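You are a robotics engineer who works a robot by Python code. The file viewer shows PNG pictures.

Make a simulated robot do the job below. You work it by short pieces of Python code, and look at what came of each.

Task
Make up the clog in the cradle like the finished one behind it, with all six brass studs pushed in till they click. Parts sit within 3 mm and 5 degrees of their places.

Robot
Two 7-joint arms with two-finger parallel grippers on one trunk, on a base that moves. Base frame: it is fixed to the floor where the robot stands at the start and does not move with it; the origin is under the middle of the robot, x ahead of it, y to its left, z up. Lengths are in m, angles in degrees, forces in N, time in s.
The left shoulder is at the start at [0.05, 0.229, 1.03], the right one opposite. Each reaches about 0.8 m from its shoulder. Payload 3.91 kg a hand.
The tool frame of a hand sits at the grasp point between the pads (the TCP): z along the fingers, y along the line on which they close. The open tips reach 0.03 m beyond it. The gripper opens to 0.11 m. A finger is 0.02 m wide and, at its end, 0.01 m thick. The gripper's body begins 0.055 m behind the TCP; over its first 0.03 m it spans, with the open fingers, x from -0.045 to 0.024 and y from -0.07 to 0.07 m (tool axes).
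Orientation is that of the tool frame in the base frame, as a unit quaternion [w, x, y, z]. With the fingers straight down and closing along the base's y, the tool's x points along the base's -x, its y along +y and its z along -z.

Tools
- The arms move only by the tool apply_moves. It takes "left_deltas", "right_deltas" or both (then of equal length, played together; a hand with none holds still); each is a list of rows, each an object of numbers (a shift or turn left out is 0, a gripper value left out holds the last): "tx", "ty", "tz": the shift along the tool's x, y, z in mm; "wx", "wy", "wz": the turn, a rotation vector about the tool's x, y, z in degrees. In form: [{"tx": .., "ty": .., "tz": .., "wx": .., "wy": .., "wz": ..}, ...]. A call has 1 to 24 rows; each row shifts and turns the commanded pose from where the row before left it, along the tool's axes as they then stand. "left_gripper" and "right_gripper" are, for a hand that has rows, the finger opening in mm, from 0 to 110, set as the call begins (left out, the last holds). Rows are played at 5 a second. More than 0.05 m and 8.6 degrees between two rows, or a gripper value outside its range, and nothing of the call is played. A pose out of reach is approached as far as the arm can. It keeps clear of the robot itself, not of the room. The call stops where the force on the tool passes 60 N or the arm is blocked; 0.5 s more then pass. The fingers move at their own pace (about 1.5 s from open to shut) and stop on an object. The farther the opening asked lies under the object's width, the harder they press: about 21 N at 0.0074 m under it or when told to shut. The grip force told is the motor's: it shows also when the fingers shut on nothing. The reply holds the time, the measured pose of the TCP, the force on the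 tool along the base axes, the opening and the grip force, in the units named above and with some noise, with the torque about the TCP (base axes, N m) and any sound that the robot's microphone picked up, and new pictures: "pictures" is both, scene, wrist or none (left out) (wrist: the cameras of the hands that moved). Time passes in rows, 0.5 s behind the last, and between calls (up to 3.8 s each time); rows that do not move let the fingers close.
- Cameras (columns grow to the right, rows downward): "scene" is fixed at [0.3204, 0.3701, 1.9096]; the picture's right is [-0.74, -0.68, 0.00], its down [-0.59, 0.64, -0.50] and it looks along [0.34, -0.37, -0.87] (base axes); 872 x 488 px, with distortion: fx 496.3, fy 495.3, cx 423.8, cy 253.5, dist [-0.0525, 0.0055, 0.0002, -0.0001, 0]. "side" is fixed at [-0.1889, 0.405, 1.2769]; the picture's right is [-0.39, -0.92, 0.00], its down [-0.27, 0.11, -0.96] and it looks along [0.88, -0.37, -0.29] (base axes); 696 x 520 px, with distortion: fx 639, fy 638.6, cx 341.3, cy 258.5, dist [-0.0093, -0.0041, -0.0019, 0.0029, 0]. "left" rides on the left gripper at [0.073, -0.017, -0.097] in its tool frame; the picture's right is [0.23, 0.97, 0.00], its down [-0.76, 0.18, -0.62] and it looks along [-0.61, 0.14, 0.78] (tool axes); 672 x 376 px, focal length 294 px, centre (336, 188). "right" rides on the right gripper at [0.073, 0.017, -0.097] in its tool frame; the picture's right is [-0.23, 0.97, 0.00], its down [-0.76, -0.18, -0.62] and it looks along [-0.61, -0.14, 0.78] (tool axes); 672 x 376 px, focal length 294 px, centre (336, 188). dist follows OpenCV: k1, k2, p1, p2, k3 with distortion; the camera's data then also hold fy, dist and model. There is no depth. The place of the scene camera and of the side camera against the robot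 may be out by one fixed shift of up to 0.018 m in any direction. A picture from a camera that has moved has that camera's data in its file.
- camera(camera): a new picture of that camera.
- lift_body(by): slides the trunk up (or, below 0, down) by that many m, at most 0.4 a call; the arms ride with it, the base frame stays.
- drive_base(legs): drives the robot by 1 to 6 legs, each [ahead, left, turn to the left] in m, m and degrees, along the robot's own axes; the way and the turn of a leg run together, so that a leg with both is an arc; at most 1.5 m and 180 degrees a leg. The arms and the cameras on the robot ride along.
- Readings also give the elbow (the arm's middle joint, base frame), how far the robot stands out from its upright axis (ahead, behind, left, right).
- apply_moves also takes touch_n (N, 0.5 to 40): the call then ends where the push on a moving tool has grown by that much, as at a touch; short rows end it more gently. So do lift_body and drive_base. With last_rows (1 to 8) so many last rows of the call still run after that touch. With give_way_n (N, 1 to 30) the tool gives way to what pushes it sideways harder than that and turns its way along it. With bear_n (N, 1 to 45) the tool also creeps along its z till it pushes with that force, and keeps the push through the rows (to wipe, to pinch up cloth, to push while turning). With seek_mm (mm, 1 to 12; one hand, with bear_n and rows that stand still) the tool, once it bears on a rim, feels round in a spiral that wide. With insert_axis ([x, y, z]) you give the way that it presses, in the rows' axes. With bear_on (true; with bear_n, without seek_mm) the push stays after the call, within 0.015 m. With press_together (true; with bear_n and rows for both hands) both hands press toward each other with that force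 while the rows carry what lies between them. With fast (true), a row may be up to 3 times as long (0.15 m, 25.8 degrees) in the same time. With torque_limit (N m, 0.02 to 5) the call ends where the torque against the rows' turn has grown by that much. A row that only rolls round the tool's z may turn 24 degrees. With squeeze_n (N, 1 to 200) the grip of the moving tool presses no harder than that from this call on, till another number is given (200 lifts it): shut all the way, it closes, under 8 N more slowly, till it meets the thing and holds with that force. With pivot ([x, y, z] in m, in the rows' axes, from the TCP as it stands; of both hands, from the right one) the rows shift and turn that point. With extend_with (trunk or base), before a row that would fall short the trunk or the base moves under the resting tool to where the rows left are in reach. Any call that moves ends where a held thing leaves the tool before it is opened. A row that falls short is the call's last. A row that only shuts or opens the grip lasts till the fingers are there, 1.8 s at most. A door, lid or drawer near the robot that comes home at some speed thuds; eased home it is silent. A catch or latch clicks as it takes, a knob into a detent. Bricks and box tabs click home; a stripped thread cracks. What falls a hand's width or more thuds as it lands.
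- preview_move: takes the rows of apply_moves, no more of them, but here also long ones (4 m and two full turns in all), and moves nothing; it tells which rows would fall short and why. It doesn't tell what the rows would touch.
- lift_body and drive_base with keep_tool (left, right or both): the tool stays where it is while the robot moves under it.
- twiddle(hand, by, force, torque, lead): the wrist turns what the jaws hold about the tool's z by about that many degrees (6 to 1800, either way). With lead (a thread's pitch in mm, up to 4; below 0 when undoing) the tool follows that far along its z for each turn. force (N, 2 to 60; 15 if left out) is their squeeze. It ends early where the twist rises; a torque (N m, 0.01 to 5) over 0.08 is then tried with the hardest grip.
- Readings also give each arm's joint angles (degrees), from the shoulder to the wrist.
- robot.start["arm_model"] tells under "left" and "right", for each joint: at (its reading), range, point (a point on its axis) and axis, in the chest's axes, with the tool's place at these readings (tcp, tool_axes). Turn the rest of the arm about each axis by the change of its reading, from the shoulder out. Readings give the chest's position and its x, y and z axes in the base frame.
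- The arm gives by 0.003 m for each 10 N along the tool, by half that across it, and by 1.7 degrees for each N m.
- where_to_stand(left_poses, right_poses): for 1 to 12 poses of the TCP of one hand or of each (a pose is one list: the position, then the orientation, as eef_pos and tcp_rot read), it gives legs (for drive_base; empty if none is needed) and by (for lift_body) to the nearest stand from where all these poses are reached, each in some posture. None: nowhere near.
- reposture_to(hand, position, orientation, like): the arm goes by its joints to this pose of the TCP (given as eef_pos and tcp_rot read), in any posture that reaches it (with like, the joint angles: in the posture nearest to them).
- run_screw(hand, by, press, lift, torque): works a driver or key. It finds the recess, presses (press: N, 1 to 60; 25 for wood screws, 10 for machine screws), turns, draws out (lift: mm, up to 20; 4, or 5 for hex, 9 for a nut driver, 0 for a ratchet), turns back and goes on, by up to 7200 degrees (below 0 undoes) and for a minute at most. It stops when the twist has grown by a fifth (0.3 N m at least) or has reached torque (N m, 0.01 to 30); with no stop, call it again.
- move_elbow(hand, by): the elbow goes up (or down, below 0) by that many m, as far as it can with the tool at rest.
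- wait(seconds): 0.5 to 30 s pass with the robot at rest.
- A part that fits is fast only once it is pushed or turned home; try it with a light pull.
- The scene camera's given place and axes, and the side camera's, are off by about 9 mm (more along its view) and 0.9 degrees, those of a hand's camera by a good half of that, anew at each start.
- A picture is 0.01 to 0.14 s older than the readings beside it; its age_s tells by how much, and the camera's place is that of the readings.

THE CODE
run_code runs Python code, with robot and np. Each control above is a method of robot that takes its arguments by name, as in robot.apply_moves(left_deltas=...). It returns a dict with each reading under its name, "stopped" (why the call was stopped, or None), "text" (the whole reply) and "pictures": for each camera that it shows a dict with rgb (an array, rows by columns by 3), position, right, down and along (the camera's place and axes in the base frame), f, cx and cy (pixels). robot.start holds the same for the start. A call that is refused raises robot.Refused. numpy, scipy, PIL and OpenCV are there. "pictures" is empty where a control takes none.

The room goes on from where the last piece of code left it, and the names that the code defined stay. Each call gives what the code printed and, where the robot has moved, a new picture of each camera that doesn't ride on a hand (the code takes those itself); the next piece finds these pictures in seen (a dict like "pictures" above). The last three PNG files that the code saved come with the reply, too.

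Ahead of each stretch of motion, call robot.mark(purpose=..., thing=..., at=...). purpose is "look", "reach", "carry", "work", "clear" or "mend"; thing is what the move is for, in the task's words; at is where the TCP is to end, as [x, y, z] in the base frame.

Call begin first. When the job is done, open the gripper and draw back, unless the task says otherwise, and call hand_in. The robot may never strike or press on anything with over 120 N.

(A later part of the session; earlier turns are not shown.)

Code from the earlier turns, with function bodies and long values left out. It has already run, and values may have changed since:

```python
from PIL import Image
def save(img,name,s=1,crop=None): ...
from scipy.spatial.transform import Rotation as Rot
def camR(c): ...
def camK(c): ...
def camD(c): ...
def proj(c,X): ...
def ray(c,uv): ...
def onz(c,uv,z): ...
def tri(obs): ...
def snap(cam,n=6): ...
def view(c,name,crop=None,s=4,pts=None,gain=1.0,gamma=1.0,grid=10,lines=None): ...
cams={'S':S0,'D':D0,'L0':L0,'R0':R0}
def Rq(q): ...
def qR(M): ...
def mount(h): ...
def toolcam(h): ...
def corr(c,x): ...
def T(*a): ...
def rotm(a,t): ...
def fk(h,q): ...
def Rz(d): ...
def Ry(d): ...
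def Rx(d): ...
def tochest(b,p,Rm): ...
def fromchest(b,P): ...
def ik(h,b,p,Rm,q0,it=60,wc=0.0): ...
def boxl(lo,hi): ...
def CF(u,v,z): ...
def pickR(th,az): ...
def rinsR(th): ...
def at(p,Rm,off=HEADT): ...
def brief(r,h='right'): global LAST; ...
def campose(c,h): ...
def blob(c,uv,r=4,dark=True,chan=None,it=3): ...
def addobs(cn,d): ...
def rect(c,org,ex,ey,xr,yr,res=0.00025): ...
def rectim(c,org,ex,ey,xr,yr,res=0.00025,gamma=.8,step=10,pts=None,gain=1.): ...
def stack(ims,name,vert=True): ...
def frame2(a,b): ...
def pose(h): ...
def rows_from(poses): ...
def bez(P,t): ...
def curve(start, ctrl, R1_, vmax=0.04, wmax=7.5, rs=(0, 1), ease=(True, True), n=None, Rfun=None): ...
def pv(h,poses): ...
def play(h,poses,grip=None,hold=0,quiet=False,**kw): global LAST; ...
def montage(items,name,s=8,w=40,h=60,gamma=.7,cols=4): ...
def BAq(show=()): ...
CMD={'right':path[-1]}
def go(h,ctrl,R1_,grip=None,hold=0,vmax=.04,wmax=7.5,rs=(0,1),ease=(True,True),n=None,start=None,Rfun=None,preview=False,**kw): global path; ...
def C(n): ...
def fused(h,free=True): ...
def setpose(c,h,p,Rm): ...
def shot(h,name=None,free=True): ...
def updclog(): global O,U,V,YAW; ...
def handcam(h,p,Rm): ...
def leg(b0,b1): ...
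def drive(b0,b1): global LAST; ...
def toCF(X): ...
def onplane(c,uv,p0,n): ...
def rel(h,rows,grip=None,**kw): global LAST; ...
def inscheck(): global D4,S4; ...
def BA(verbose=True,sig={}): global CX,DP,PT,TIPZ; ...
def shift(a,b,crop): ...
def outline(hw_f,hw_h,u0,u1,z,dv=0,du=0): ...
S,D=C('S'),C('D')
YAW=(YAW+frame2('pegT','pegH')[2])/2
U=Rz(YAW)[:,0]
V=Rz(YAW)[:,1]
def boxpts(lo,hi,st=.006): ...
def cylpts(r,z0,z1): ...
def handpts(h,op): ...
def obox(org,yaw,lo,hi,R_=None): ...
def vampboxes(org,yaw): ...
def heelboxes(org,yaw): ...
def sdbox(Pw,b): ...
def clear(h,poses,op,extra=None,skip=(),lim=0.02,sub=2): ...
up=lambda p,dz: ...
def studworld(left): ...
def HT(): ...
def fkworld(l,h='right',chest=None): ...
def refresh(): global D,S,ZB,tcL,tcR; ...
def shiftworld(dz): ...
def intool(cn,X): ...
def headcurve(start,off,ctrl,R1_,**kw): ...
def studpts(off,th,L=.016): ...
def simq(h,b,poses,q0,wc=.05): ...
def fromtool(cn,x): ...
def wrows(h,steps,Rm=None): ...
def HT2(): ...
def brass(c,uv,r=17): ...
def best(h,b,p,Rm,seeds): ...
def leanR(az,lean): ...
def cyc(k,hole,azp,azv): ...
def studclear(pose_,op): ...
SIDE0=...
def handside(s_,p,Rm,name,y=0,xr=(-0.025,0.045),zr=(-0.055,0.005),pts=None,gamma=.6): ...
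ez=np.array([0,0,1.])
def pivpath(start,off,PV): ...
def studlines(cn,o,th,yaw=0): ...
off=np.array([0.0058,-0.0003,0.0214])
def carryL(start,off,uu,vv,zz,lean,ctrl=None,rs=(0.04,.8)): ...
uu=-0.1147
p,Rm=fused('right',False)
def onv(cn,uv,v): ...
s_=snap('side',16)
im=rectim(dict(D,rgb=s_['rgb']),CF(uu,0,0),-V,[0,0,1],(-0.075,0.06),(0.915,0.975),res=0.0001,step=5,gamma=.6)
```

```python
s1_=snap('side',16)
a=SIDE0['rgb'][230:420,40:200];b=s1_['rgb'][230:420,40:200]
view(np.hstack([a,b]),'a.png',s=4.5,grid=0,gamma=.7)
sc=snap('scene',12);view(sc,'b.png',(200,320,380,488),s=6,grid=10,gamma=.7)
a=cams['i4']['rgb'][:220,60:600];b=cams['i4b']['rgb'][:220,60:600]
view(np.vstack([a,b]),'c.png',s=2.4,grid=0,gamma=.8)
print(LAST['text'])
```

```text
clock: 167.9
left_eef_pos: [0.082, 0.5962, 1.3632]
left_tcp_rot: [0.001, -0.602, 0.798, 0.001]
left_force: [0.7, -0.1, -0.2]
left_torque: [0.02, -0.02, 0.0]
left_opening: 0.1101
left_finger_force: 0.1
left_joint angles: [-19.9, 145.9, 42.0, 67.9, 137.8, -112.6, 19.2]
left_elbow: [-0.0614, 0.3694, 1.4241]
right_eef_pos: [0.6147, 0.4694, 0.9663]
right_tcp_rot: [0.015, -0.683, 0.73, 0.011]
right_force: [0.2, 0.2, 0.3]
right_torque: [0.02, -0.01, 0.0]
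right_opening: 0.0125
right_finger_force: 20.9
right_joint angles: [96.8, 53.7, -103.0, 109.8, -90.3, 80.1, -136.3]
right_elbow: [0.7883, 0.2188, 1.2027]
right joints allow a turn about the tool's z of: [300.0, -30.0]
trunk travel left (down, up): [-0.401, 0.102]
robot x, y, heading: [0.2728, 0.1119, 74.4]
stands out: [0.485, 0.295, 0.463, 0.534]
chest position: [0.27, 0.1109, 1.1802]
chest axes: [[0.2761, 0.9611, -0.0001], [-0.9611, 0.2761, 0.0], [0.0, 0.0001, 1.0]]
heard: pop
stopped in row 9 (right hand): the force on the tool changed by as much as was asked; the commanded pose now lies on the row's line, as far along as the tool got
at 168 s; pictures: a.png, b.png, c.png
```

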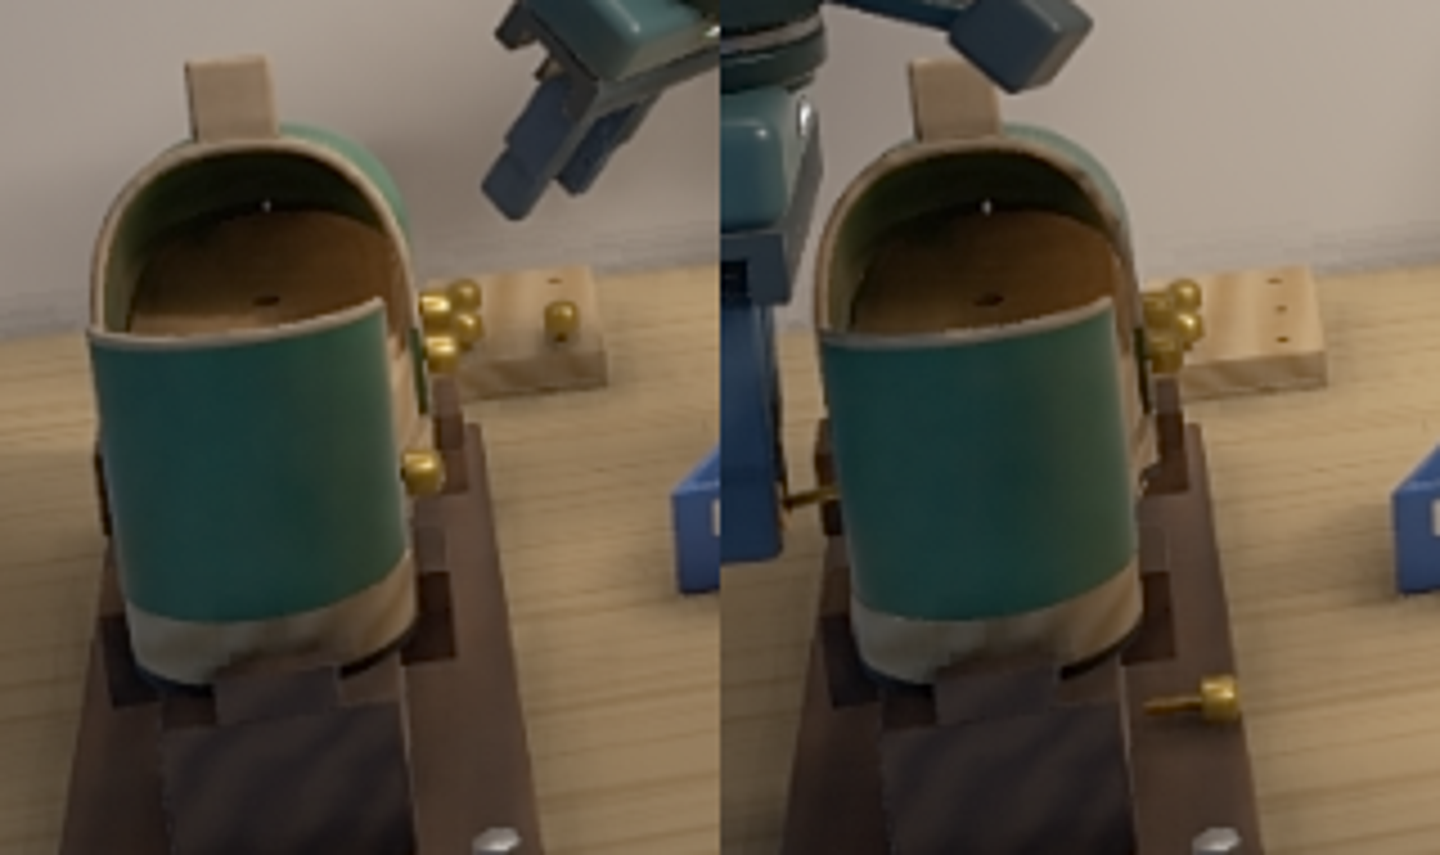

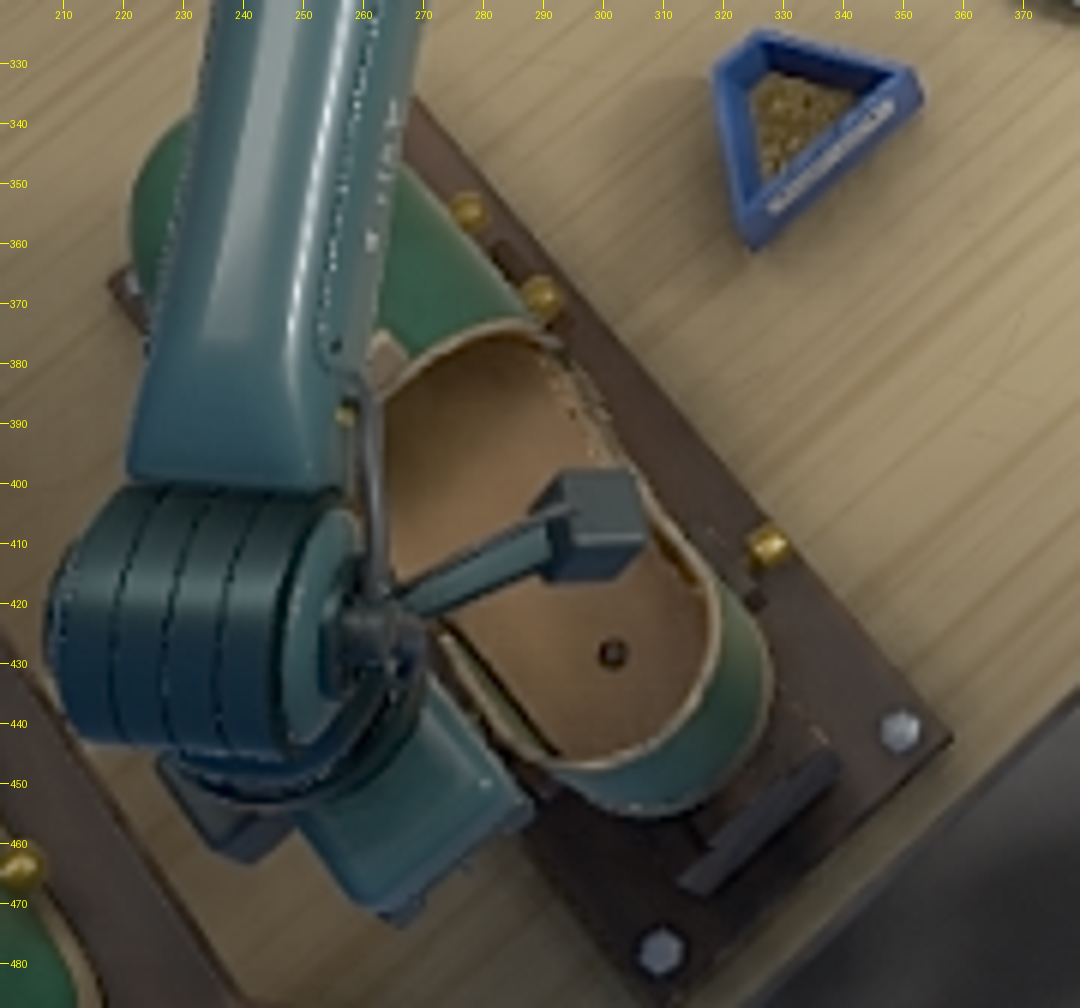

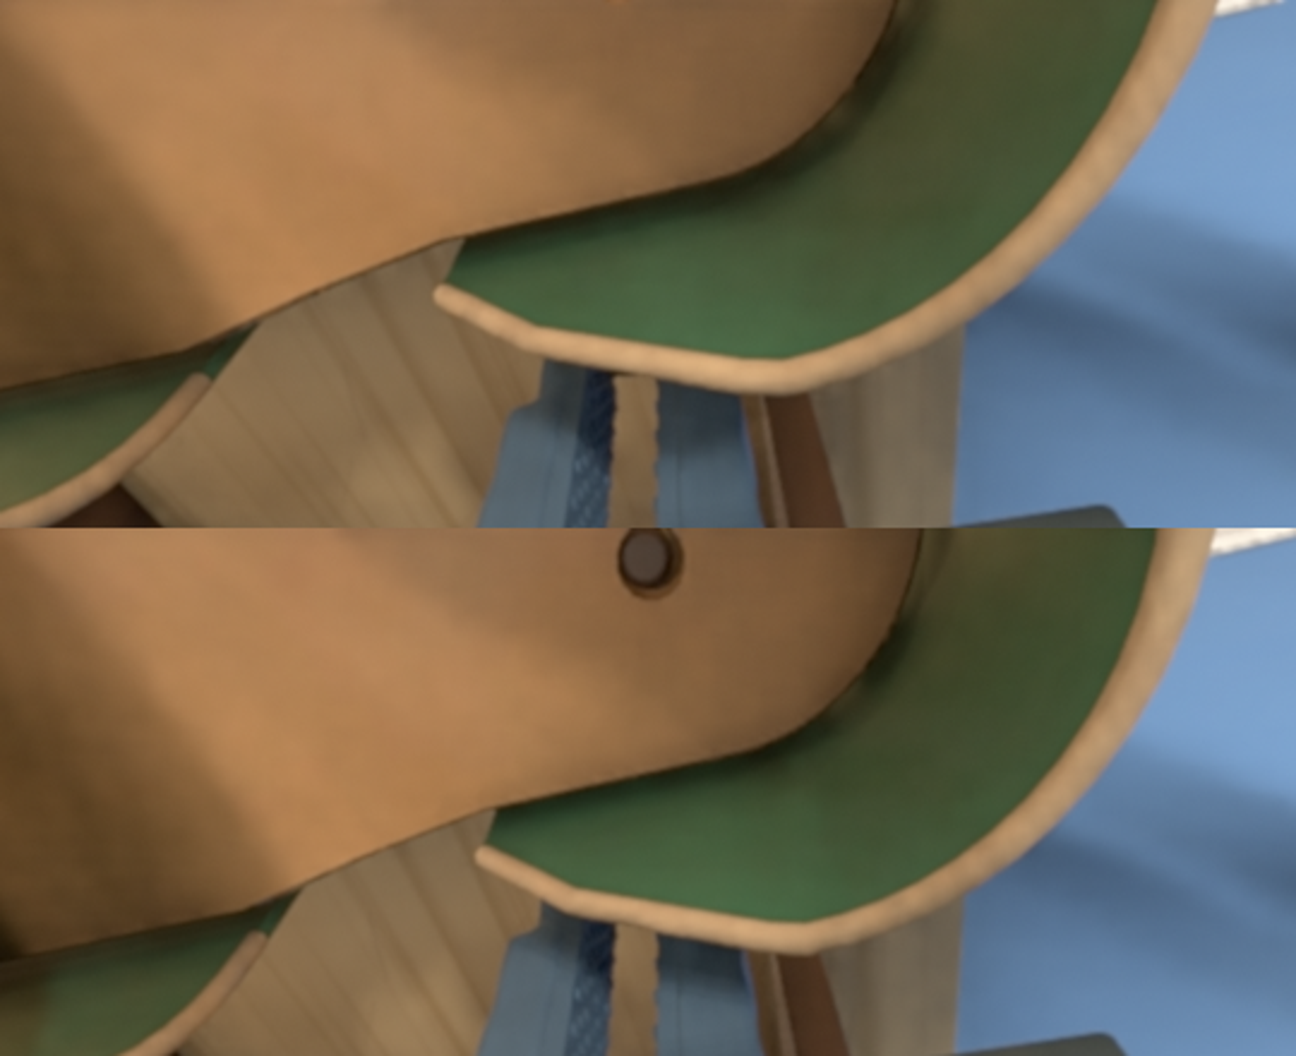

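```python
print('fallen head',toCF(onz(S,(327.5,410.5),0.869)),toCF(tri([(S,(327.5,410.5)),(D,(151,385))])[0]),tri([(S,(327.5,410.5)),(D,(151,385))])[1])
robot.mark(purpose='mend',thing='fourth brass stud, line it up with the left heel hole again',at=[round(float(x),4) for x in fused('right',False)[0]+V*0.006-ez*0.005])
r=rel('right',wrows('right',[(0,2.5,0),(0,2.5,-1.5),(0,1,-2),(0,0,-1.3)])+[dict(tx=0)]*2)
def sideL(uu,name,n=20,xr=(-0.085,-0.03),zr=(0.925,0.96)):
    global s_
    s_=snap('side',n)
    im=rectim(dict(D,rgb=s_['rgb']),CF(uu,0,0),-V,[0,0,1],xr,zr,res=0.00005,step=5,gamma=.6);im.save(name)
sideL(uu,'a.png')
c=shot('right','i4c',False);view(c,'b.png',(110,0,470,200),s=3,grid=20,gamma=.8)
```

```text
fallen head [-0.1133 -0.0558  0.869 ] [-0.1133 -0.0563  0.8689] [array([ 0.2, -0.2]), array([-0.4,  0.1])]
t 169.2 stopped: None | pos [0.617  0.4754 0.9608] CF [-0.113   0.0674  0.9608]
   F [-0.8, -0.5, 0.4] T [-0.01, -0.01, -0.01] open 0.0125 grip 21.6 q [96.0, 52.8, -103.1, 108.2, -90.6, 79.5, -136.9]
   {'chest position': [0.27, 0.111, 1.1802]}
at 169 s; pictures: scene, side, a.png, b.png
```

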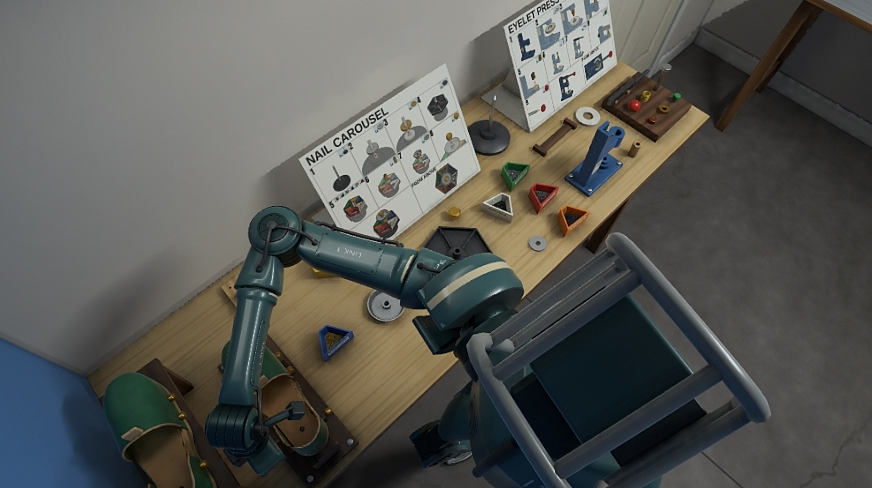

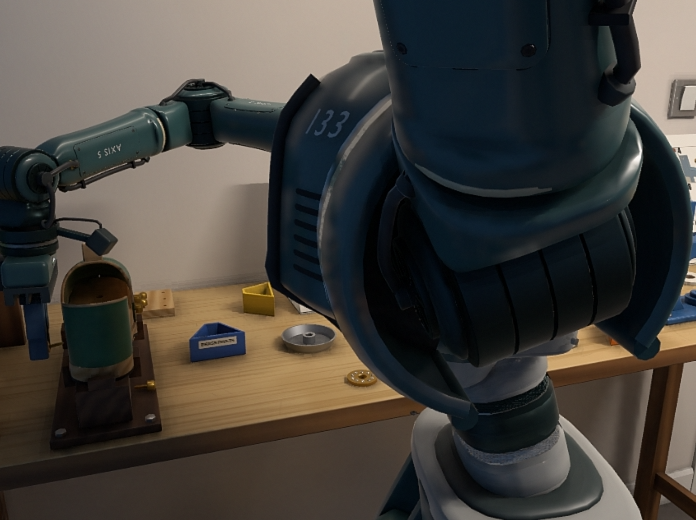

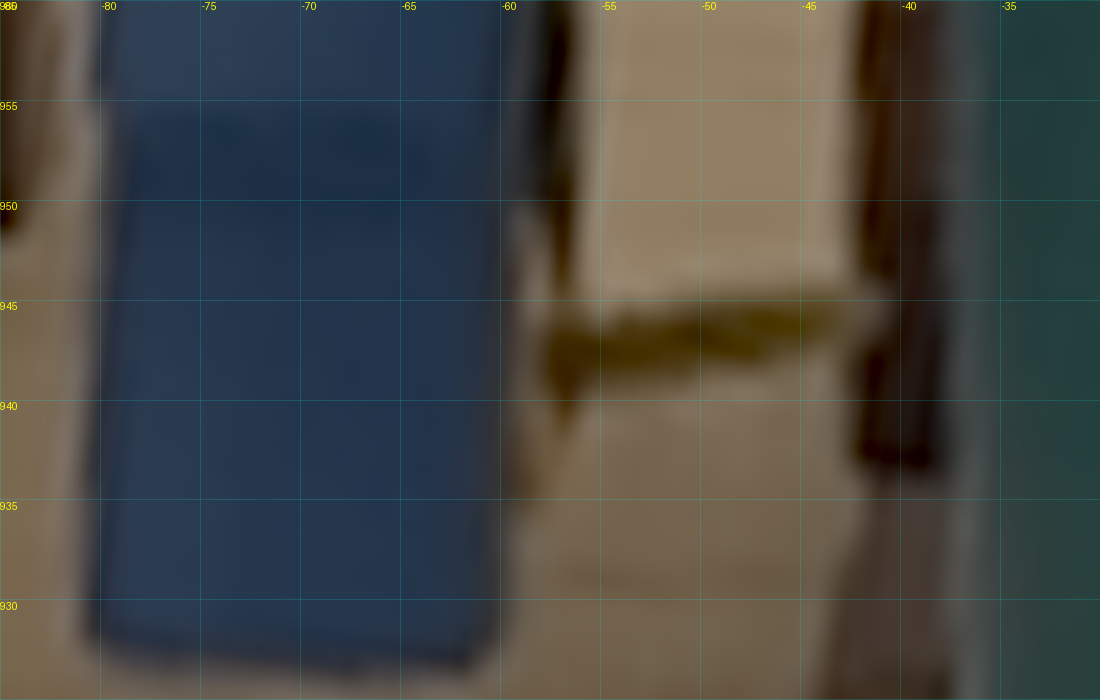

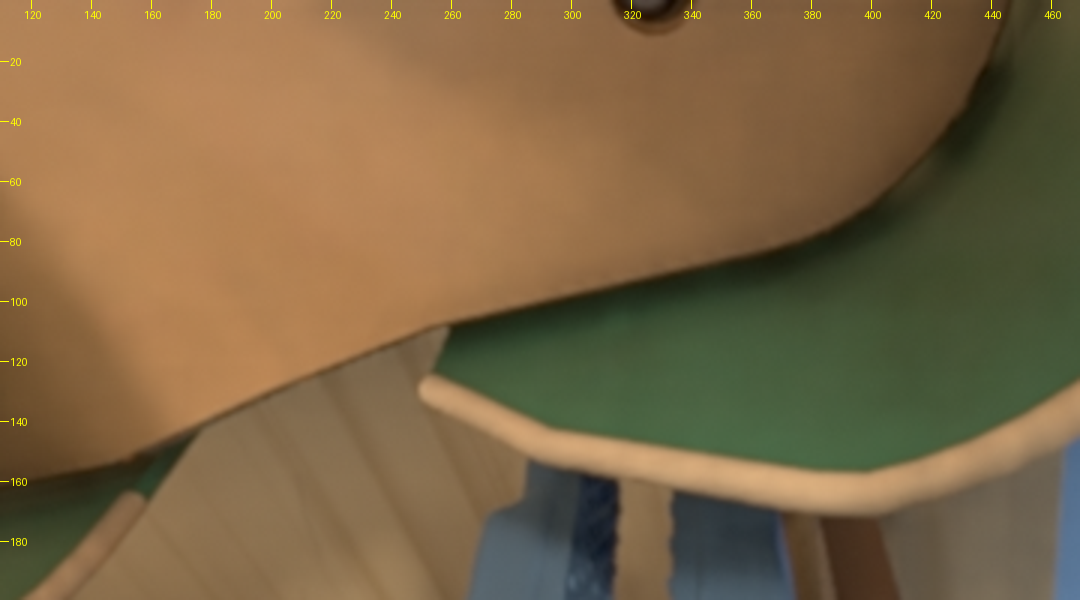

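```python
ims=[]
for cn,cr in(('i3',(320,15,380,55)),('i4',(220,95,280,135)),('i4b',(240,105,300,145)),('i4c',(230,105,290,145))):
    view(cams[cn],'t.png',cr,s=9,grid=10,gamma=.8);ims.append(Image.open('t.png').copy())
W=Image.new('RGB',(1080,720))
for i,m in enumerate(ims):W.paste(m,((i%2)*540,(i//2)*360))
W.save('a.png')
ims=[]
for cn,cr in(('i3',(440,10,500,50)),('i4',(120,130,180,170)),('i4b',(140,135,200,175)),('i4c',(130,135,190,175))):
    view(cams[cn],'t.png',cr,s=9,grid=10,gamma=.8);ims.append(Image.open('t.png').copy())
for i,m in enumerate(ims):W.paste(m,((i%2)*540,(i//2)*360))
W.save('b.png')
import os;os.remove('t.png')
```

```text
at 169 s; pictures: a.png, b.png
```

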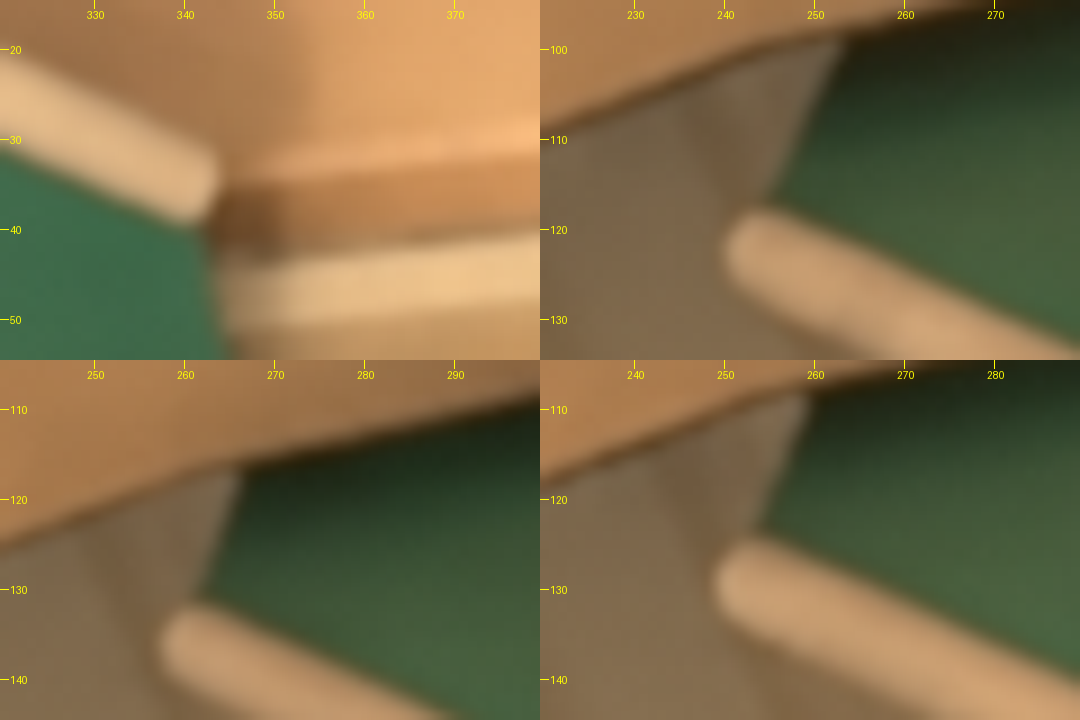

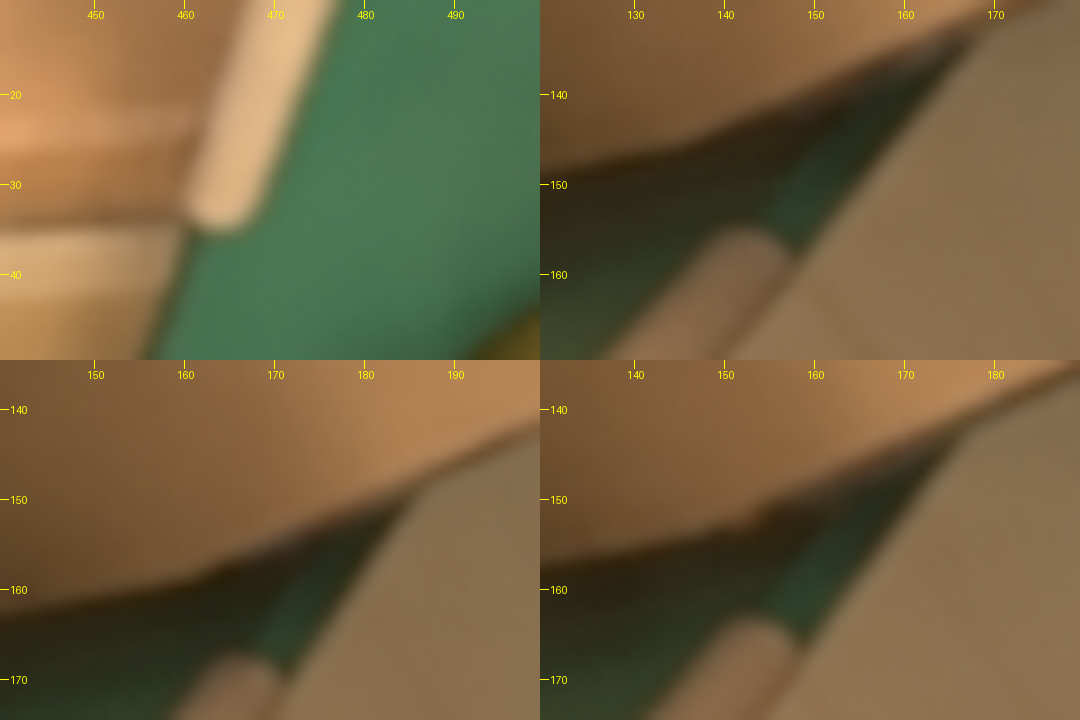

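```python
hR=onv('i3',(339.5,35),-0.0348);vR=onv('i3',(464.3,31.5),-0.0432);print('right caps',hR,vR)
print('tri heel cap R',toCF(tri([(C('i3'),(339.5,35)),(D,(123.4,296.8))])[0]))
for cn,a,b in(('i4',(244.7,122.5),(142,160)),('i4b',(262,136.3),(165.3,172.2)),('i4c',(253.7,129.5),(153,168.3))):
    tip=toCF(fromtool(cn,np.array([.0265,-.0002,.019])))
    for dz in(0,0.001):
        A_=toCF(onz(C(cn),a,hR[2]+dz));B_=toCF(onz(C(cn),b,vR[2]+dz))
        print(cn,'heel cap',A_,'vamp cap',B_,'tip',tip,'hole u - tip u (mm)',round(1000*(A_[0]-(hR[0]+0.1147)-tip[0]),1))
```

```text
right caps [-0.0952 -0.0348  0.9668] [-0.0421 -0.0432  0.9612]
tri heel cap R [-0.0934 -0.0393  0.983 ]
i4 heel cap [-0.094   0.0374  0.9668] vamp cap [-0.0403  0.047   0.9612] tip [-0.1152  0.0471  0.9437] hole u - tip u (mm) 1.7
i4 heel cap [-0.0945  0.0369  0.9678] vamp cap [-0.0412  0.0464  0.9622] tip [-0.1152  0.0471  0.9437] hole u - tip u (mm) 1.3
i4b heel cap [-0.0961  0.0343  0.9668] vamp cap [-0.0427  0.0453  0.9612] tip [-0.1144  0.0351  0.9467] hole u - tip u (mm) -1.2
i4b heel cap [-0.0965  0.0337  0.9678] vamp cap [-0.0436  0.0447  0.9622] tip [-0.1144  0.0351  0.9467] hole u - tip u (mm) -1.6
i4c heel cap [-0.095   0.0342  0.9668] vamp cap [-0.0424  0.045   0.9612] tip [-0.1128  0.0417  0.9408] hole u - tip u (mm) -1.6
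i4c heel cap [-0.0954  0.0337  0.9678] vamp cap [-0.0434  0.0445  0.9622] tip [-0.1128  0.0417  0.9408] hole u - tip u (mm) -2.1
at 169 s; pictures: none, as the robot has not moved
```

```python
offT=np.array([.0265,-.0002,.019])
p,Rm=fused('right',False);Rcur=leanR(YAW+90,2)
CMD['right']=(p,Rcur);t0=p+Rcur@offT
pa=headcurve(CMD['right'],offT,[t0-U*0.0017-V*0.0035+ez*0.0000],leanR(YAW+90,6),n=4,ease=(True,True))
r=play('right',pa,hold=1);CMD['right']=pa[-1]
sideL(uu,'a.png')
c=shot('right','i4d',False);view(c,'b.png',(130,60,310,200),s=6,grid=10,gamma=.8)
```

```text
t 170.3 stopped: None | pos [0.6144 0.4719 0.9622] err mm [-0.6  1.3 -0.4] rot err [-0.05  0.09 -0.1 ]
   F [-0.2, -0.4, 0.1] T [0.01, -0.01, -0.01] open 0.0125 grip 20.9 q [96.1, 55.0, -102.9, 112.3, -94.1, 77.1, -134.4] elbow [0.7882, 0.2142, 1.1956]
   {"right joints allow a turn about the tool's z of": [300.0, -30.0], 'chest position': [0.27, 0.111, 1.1802]}
at 170 s; pictures: scene, side, a.png, b.png
```

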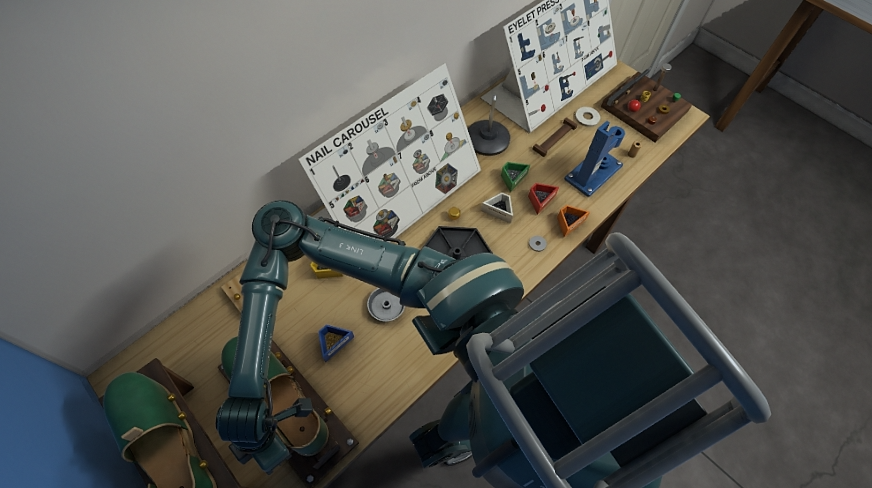

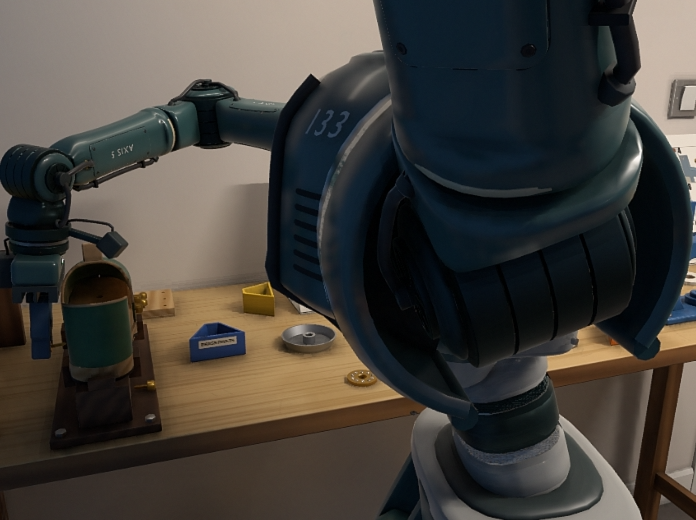

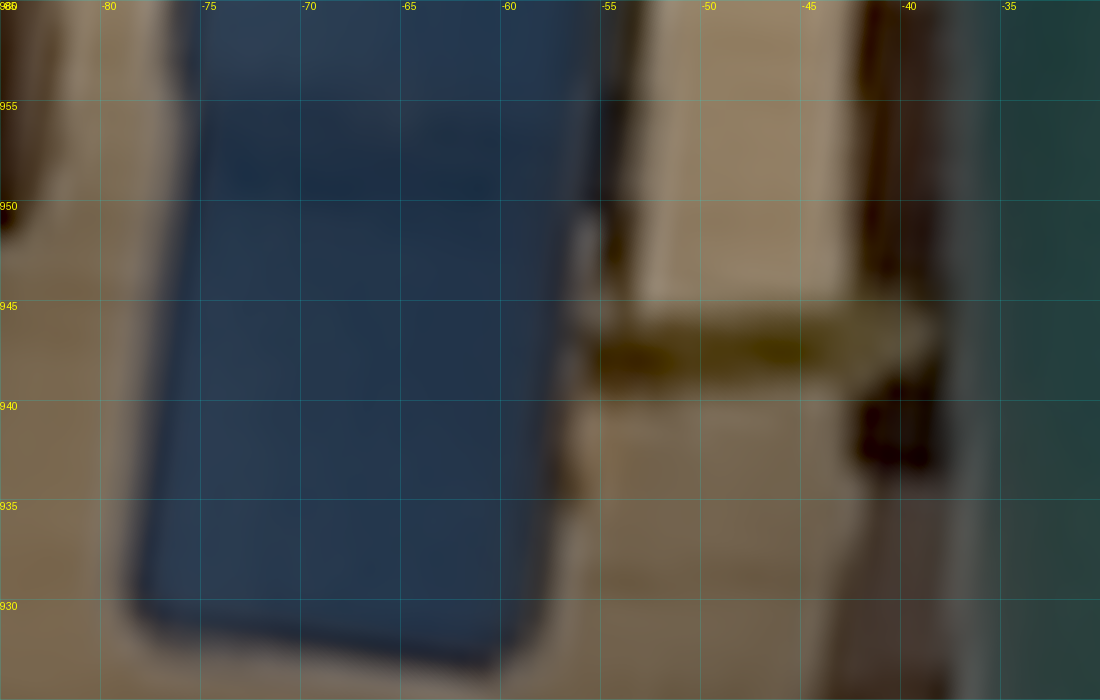

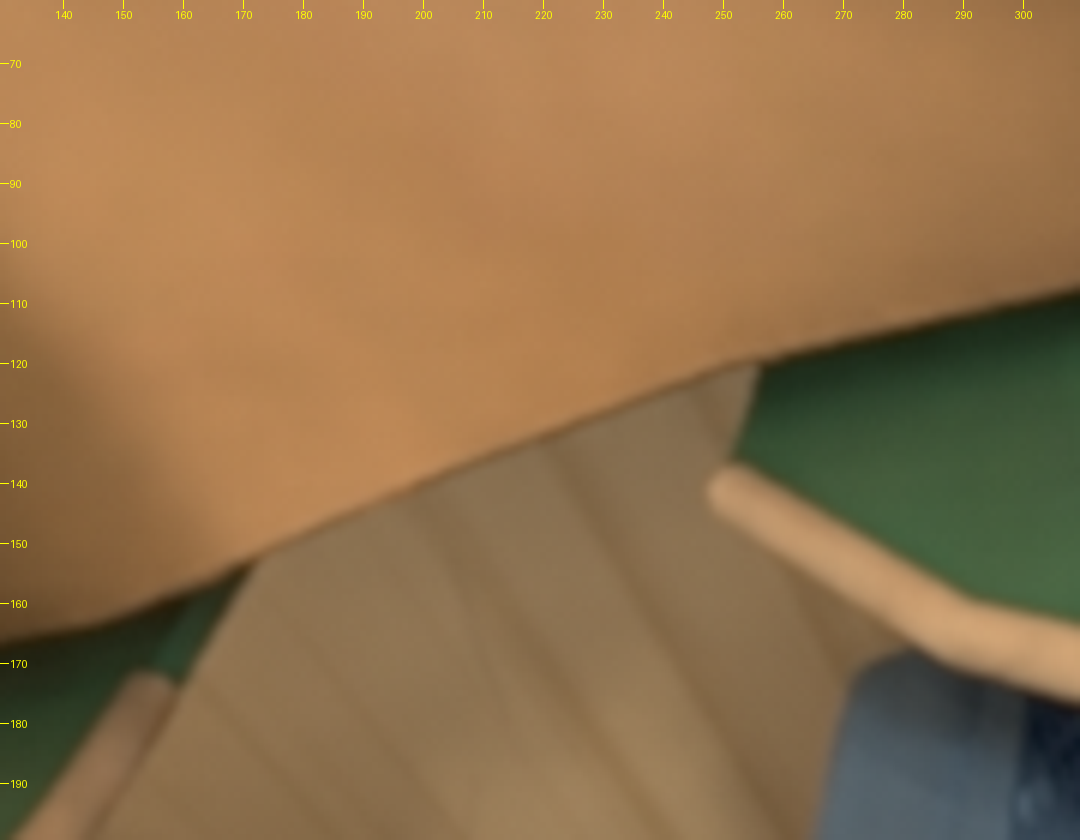

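```python
cn='i4d';tip=toCF(fromtool(cn,offT))
for dz in(-0.001,0,0.001):
    A_=toCF(onz(C(cn),(251.8,141.2),hR[2]+dz));B_=toCF(onz(C(cn),(153,176),vR[2]+dz))
    print('heel cap',A_,'vamp cap',B_,'tip',tip,'hole u - tip u (mm)',round(1000*(A_[0]-(hR[0]+0.1147)-tip[0]),1))
```

```text
heel cap [-0.094   0.0351  0.9658] vamp cap [-0.0405  0.0459  0.9602] tip [-0.1151  0.0391  0.9411] hole u - tip u (mm) 1.6
heel cap [-0.0945  0.0345  0.9668] vamp cap [-0.0414  0.0452  0.9612] tip [-0.1151  0.0391  0.9411] hole u - tip u (mm) 1.2
heel cap [-0.095   0.0339  0.9678] vamp cap [-0.0424  0.0445  0.9622] tip [-0.1151  0.0391  0.9411] hole u - tip u (mm) 0.7
at 170 s; pictures: none, as the robot has not moved
```

```python
robot.mark(purpose='work',thing='fourth brass stud, feel it into the left heel hole',at=[round(float(x),4) for x in CMD['right'][0]-V*0.011])
r=rel('right',wrows('right',[(0.7,-0.7,0.1),(0.4,-0.7,0.1)]+[(0,-0.7,0.03)]*7+[(0,-1.2,0.08)]*4),touch_n=2.5)
sideL(uu,'a.png')
c=shot('right','i4e',False);view(c,'b.png',(130,60,370,220),s=4.5,grid=10,gamma=.8)
```

```text
t 173.3 stopped: None | pos [0.6147 0.4598 0.9646] CF [-0.1142  0.0517  0.9646]
   F [-1.7, 0.3, -0.4] T [0.05, 0.01, -0.04] open 0.0125 grip 20.4 q [96.2, 56.9, -102.9, 114.9, -94.5, 77.4, -133.7]
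   {'chest position': [0.2699, 0.111, 1.1802]}
at 173 s; pictures: scene, side, a.png, b.png
```

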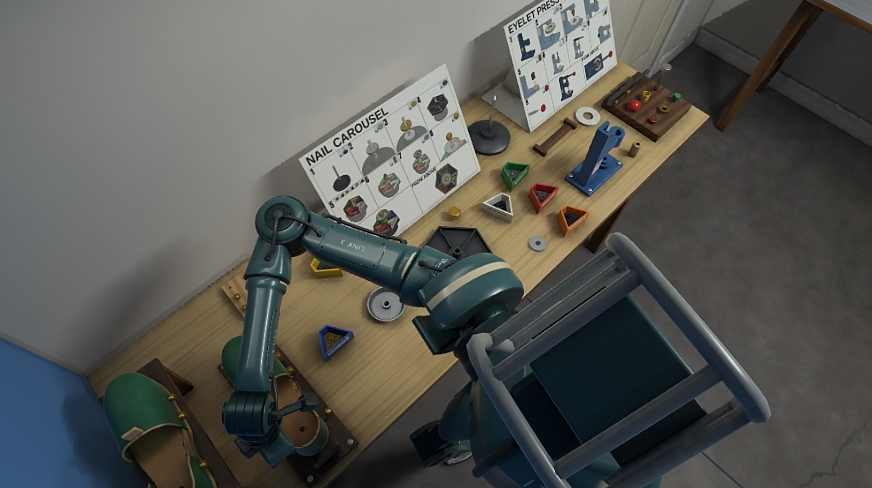

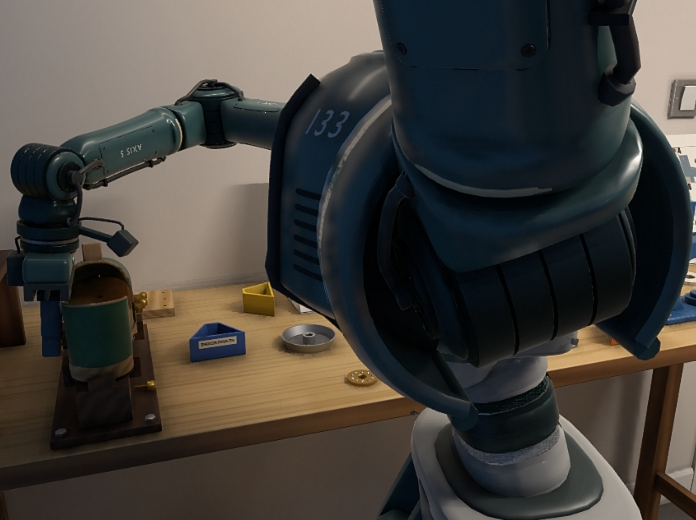

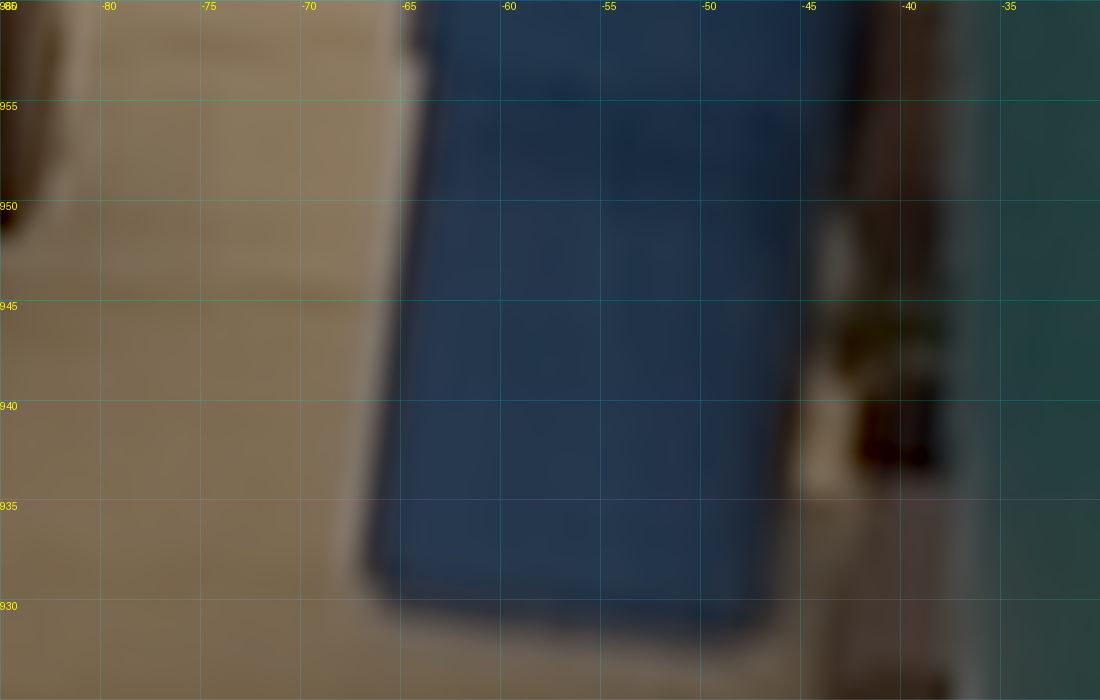

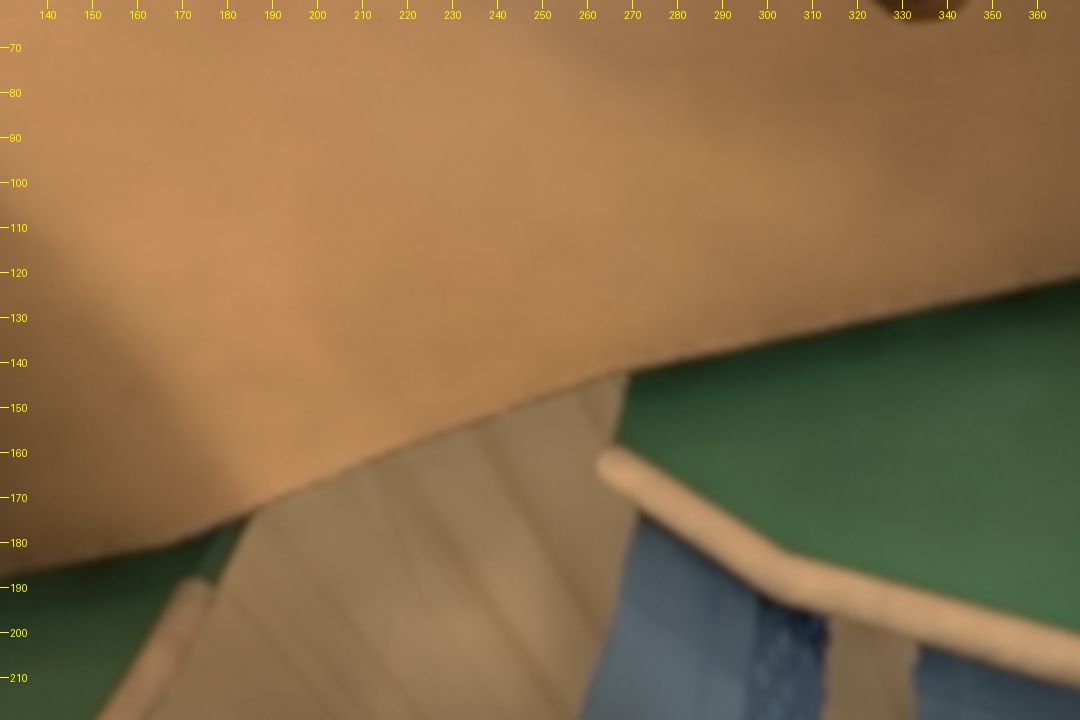

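```python
r=rel('right',[dict(tx=0)],grip=19)
sideL(uu,'a.png')
p,Rm=fused('right',False);R6=leanR(YAW+90,6)
CMD['right']=(p,R6);offE=np.array([.010,0,.0205]);e0=p+R6@offE;print('edge',toCF(e0))
pa=headcurve(CMD['right'],offE,[e0+V*0.0135-U*0.0005-ez*0.001],leanR(YAW+90,0.5),n=4,ease=(True,True))
r=play('right',pa);CMD['right']=pa[-1]
sideL(uu,'b.png')
```

```text
t 173.9 stopped: None | pos [0.615  0.4597 0.9645] CF [-0.114   0.0517  0.9645]
   F [-0.3, 0.5, 1.1] T [0.01, -0.01, 0.03] open 0.0196 grip 0.2 q [96.1, 56.9, -102.9, 114.9, -94.5, 77.4, -133.7]
   {'chest position': [0.27, 0.111, 1.1802]}
edge [-0.114   0.0439  0.9431]
t 175.0 stopped: None | pos [0.6158 0.4763 0.9611] err mm [ 0.2  1.  -1.6] rot err [-0.19 -0.14 -0.13]
   F [-0.2, -0.1, -0.5] T [0.0, -0.01, -0.01] open 0.0196 grip 0.0 q [95.6, 51.6, -102.5, 106.8, -89.2, 81.0, -137.3] elbow [0.7832, 0.2302, 1.1948]
   {"right joints allow a turn about the tool's z of": [310.0, -30.0], 'chest position': [0.27, 0.1111, 1.1802]}
at 175 s; pictures: scene, side, a.png, b.png
```

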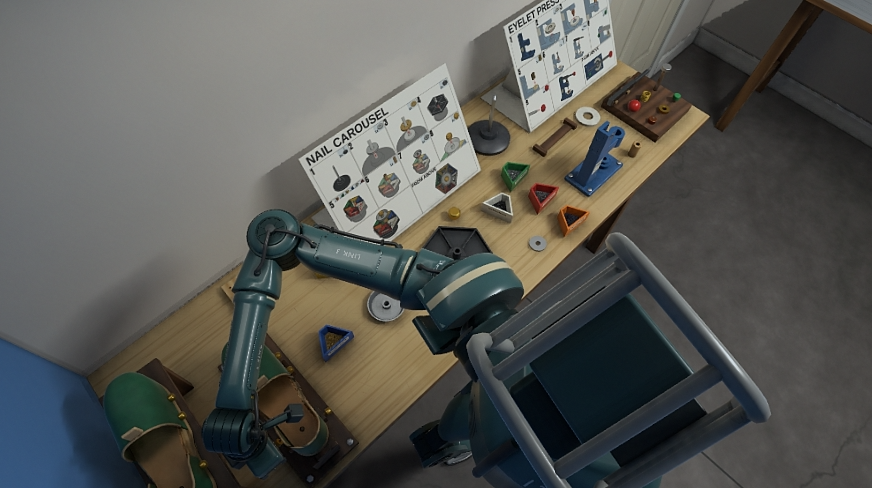

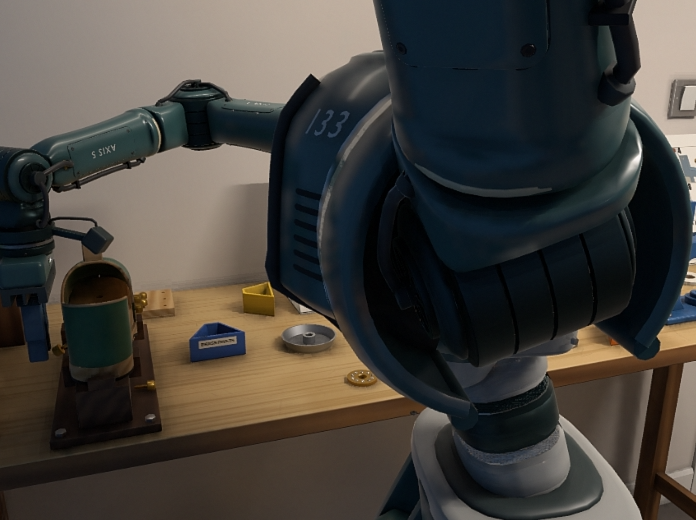

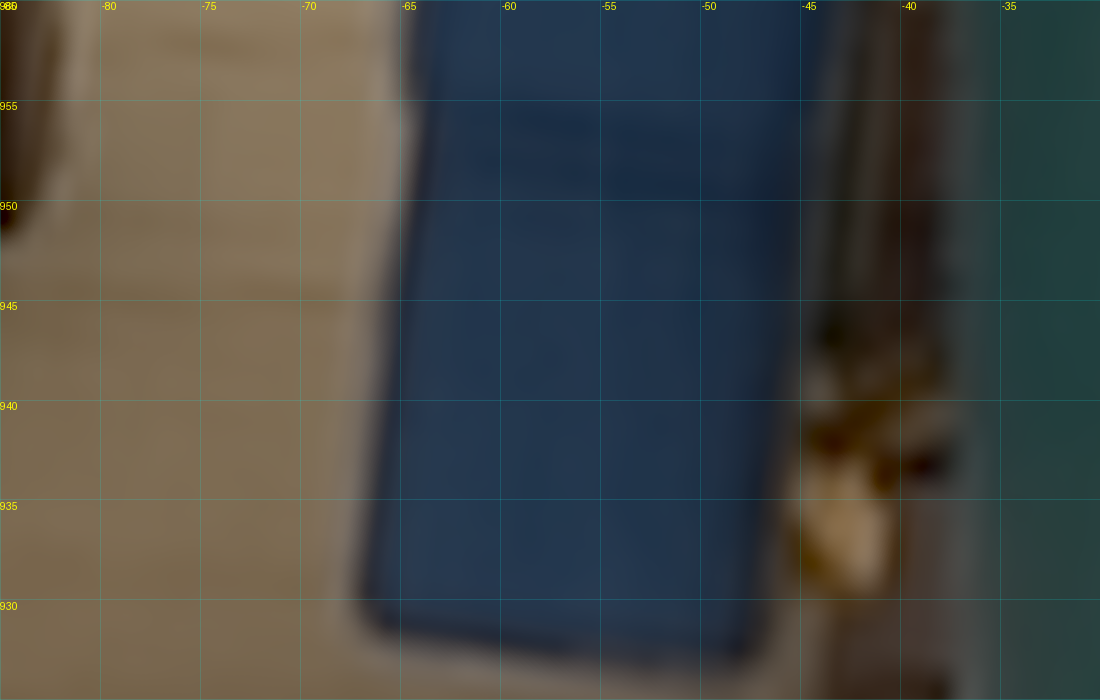

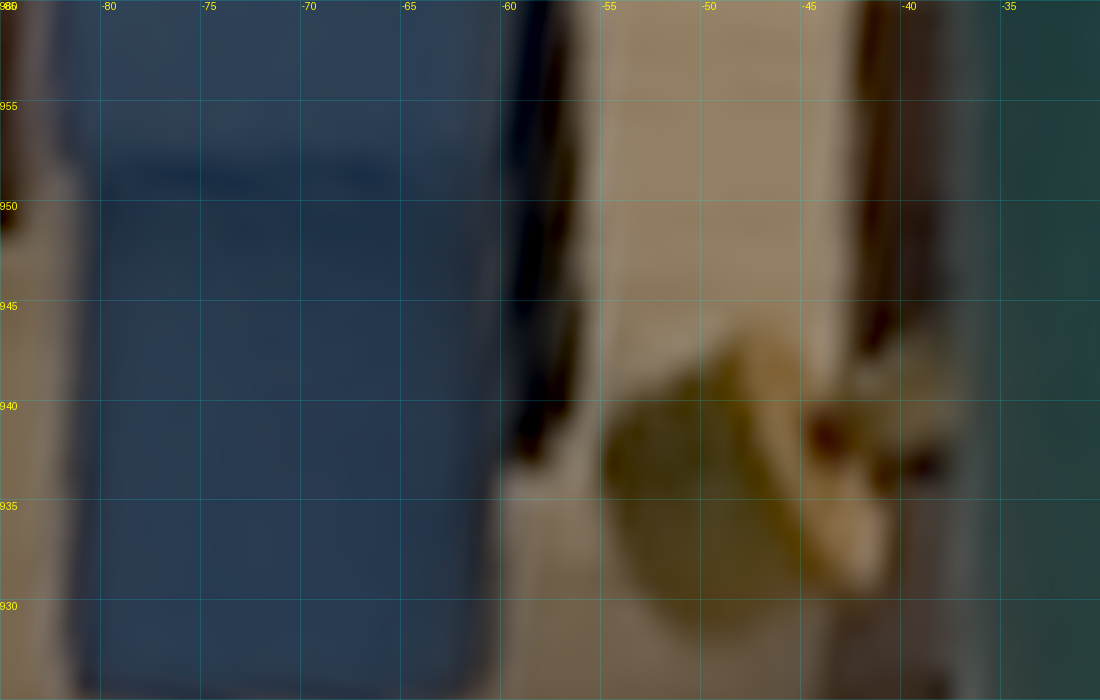

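```python
Hc=CF(-0.1147,0.049,0.9346);offG=np.array([0.0072,0,0.0222])
Rg=leanR(YAW+90,-9)
p,Rm=fused('right',False);print(toCF(p))
CMD['right']=(p,leanR(YAW+90,0.5))
h0=p+CMD['right'][1]@offG
pa=headcurve(CMD['right'],offG,[Hc+V*0.006+ez*0.001,Hc],Rg,n=5,ease=(True,True))
clear('right',pa,27,lim=0.03)
print(np.round([toCF(p+R_@offG) for p,R_ in pa],4))
pv('right',pa)
sideL(uu,'a.png',n=40,xr=(-0.065,-0.03),zr=(0.922,0.952))
```

```text
[-0.1152  0.0683  0.9613]
clearance mm (row): {'fing-cradle': (np.float64(11.8), 5.0), 'fing-sole': (np.float64(8.3), 5.0), 'fing-heel': (np.float64(10.8), 5.0), 'body-model': (np.float64(17.0), 5.0), 'body-vamp': (np.float64(18.5), 3.0), 'body-heel': (np.float64(11.9), 5.0), 'wrist-model': (np.float64(10.3), 5.0), 'body-stand': (np.float64(17.0), 5.0), 'body-mstud': (np.float64(26.3), 5.0)}
[[-0.1152  0.0613  0.9391]
 [-0.1151  0.06    0.9384]
 [-0.1149  0.0572  0.9371]
 [-0.1148  0.053   0.9355]
 [-0.1147  0.0502  0.9348]
 [-0.1147  0.049   0.9346]]
5 rows; every row is in reach
at 175 s; pictures: scene, side, a.png
```

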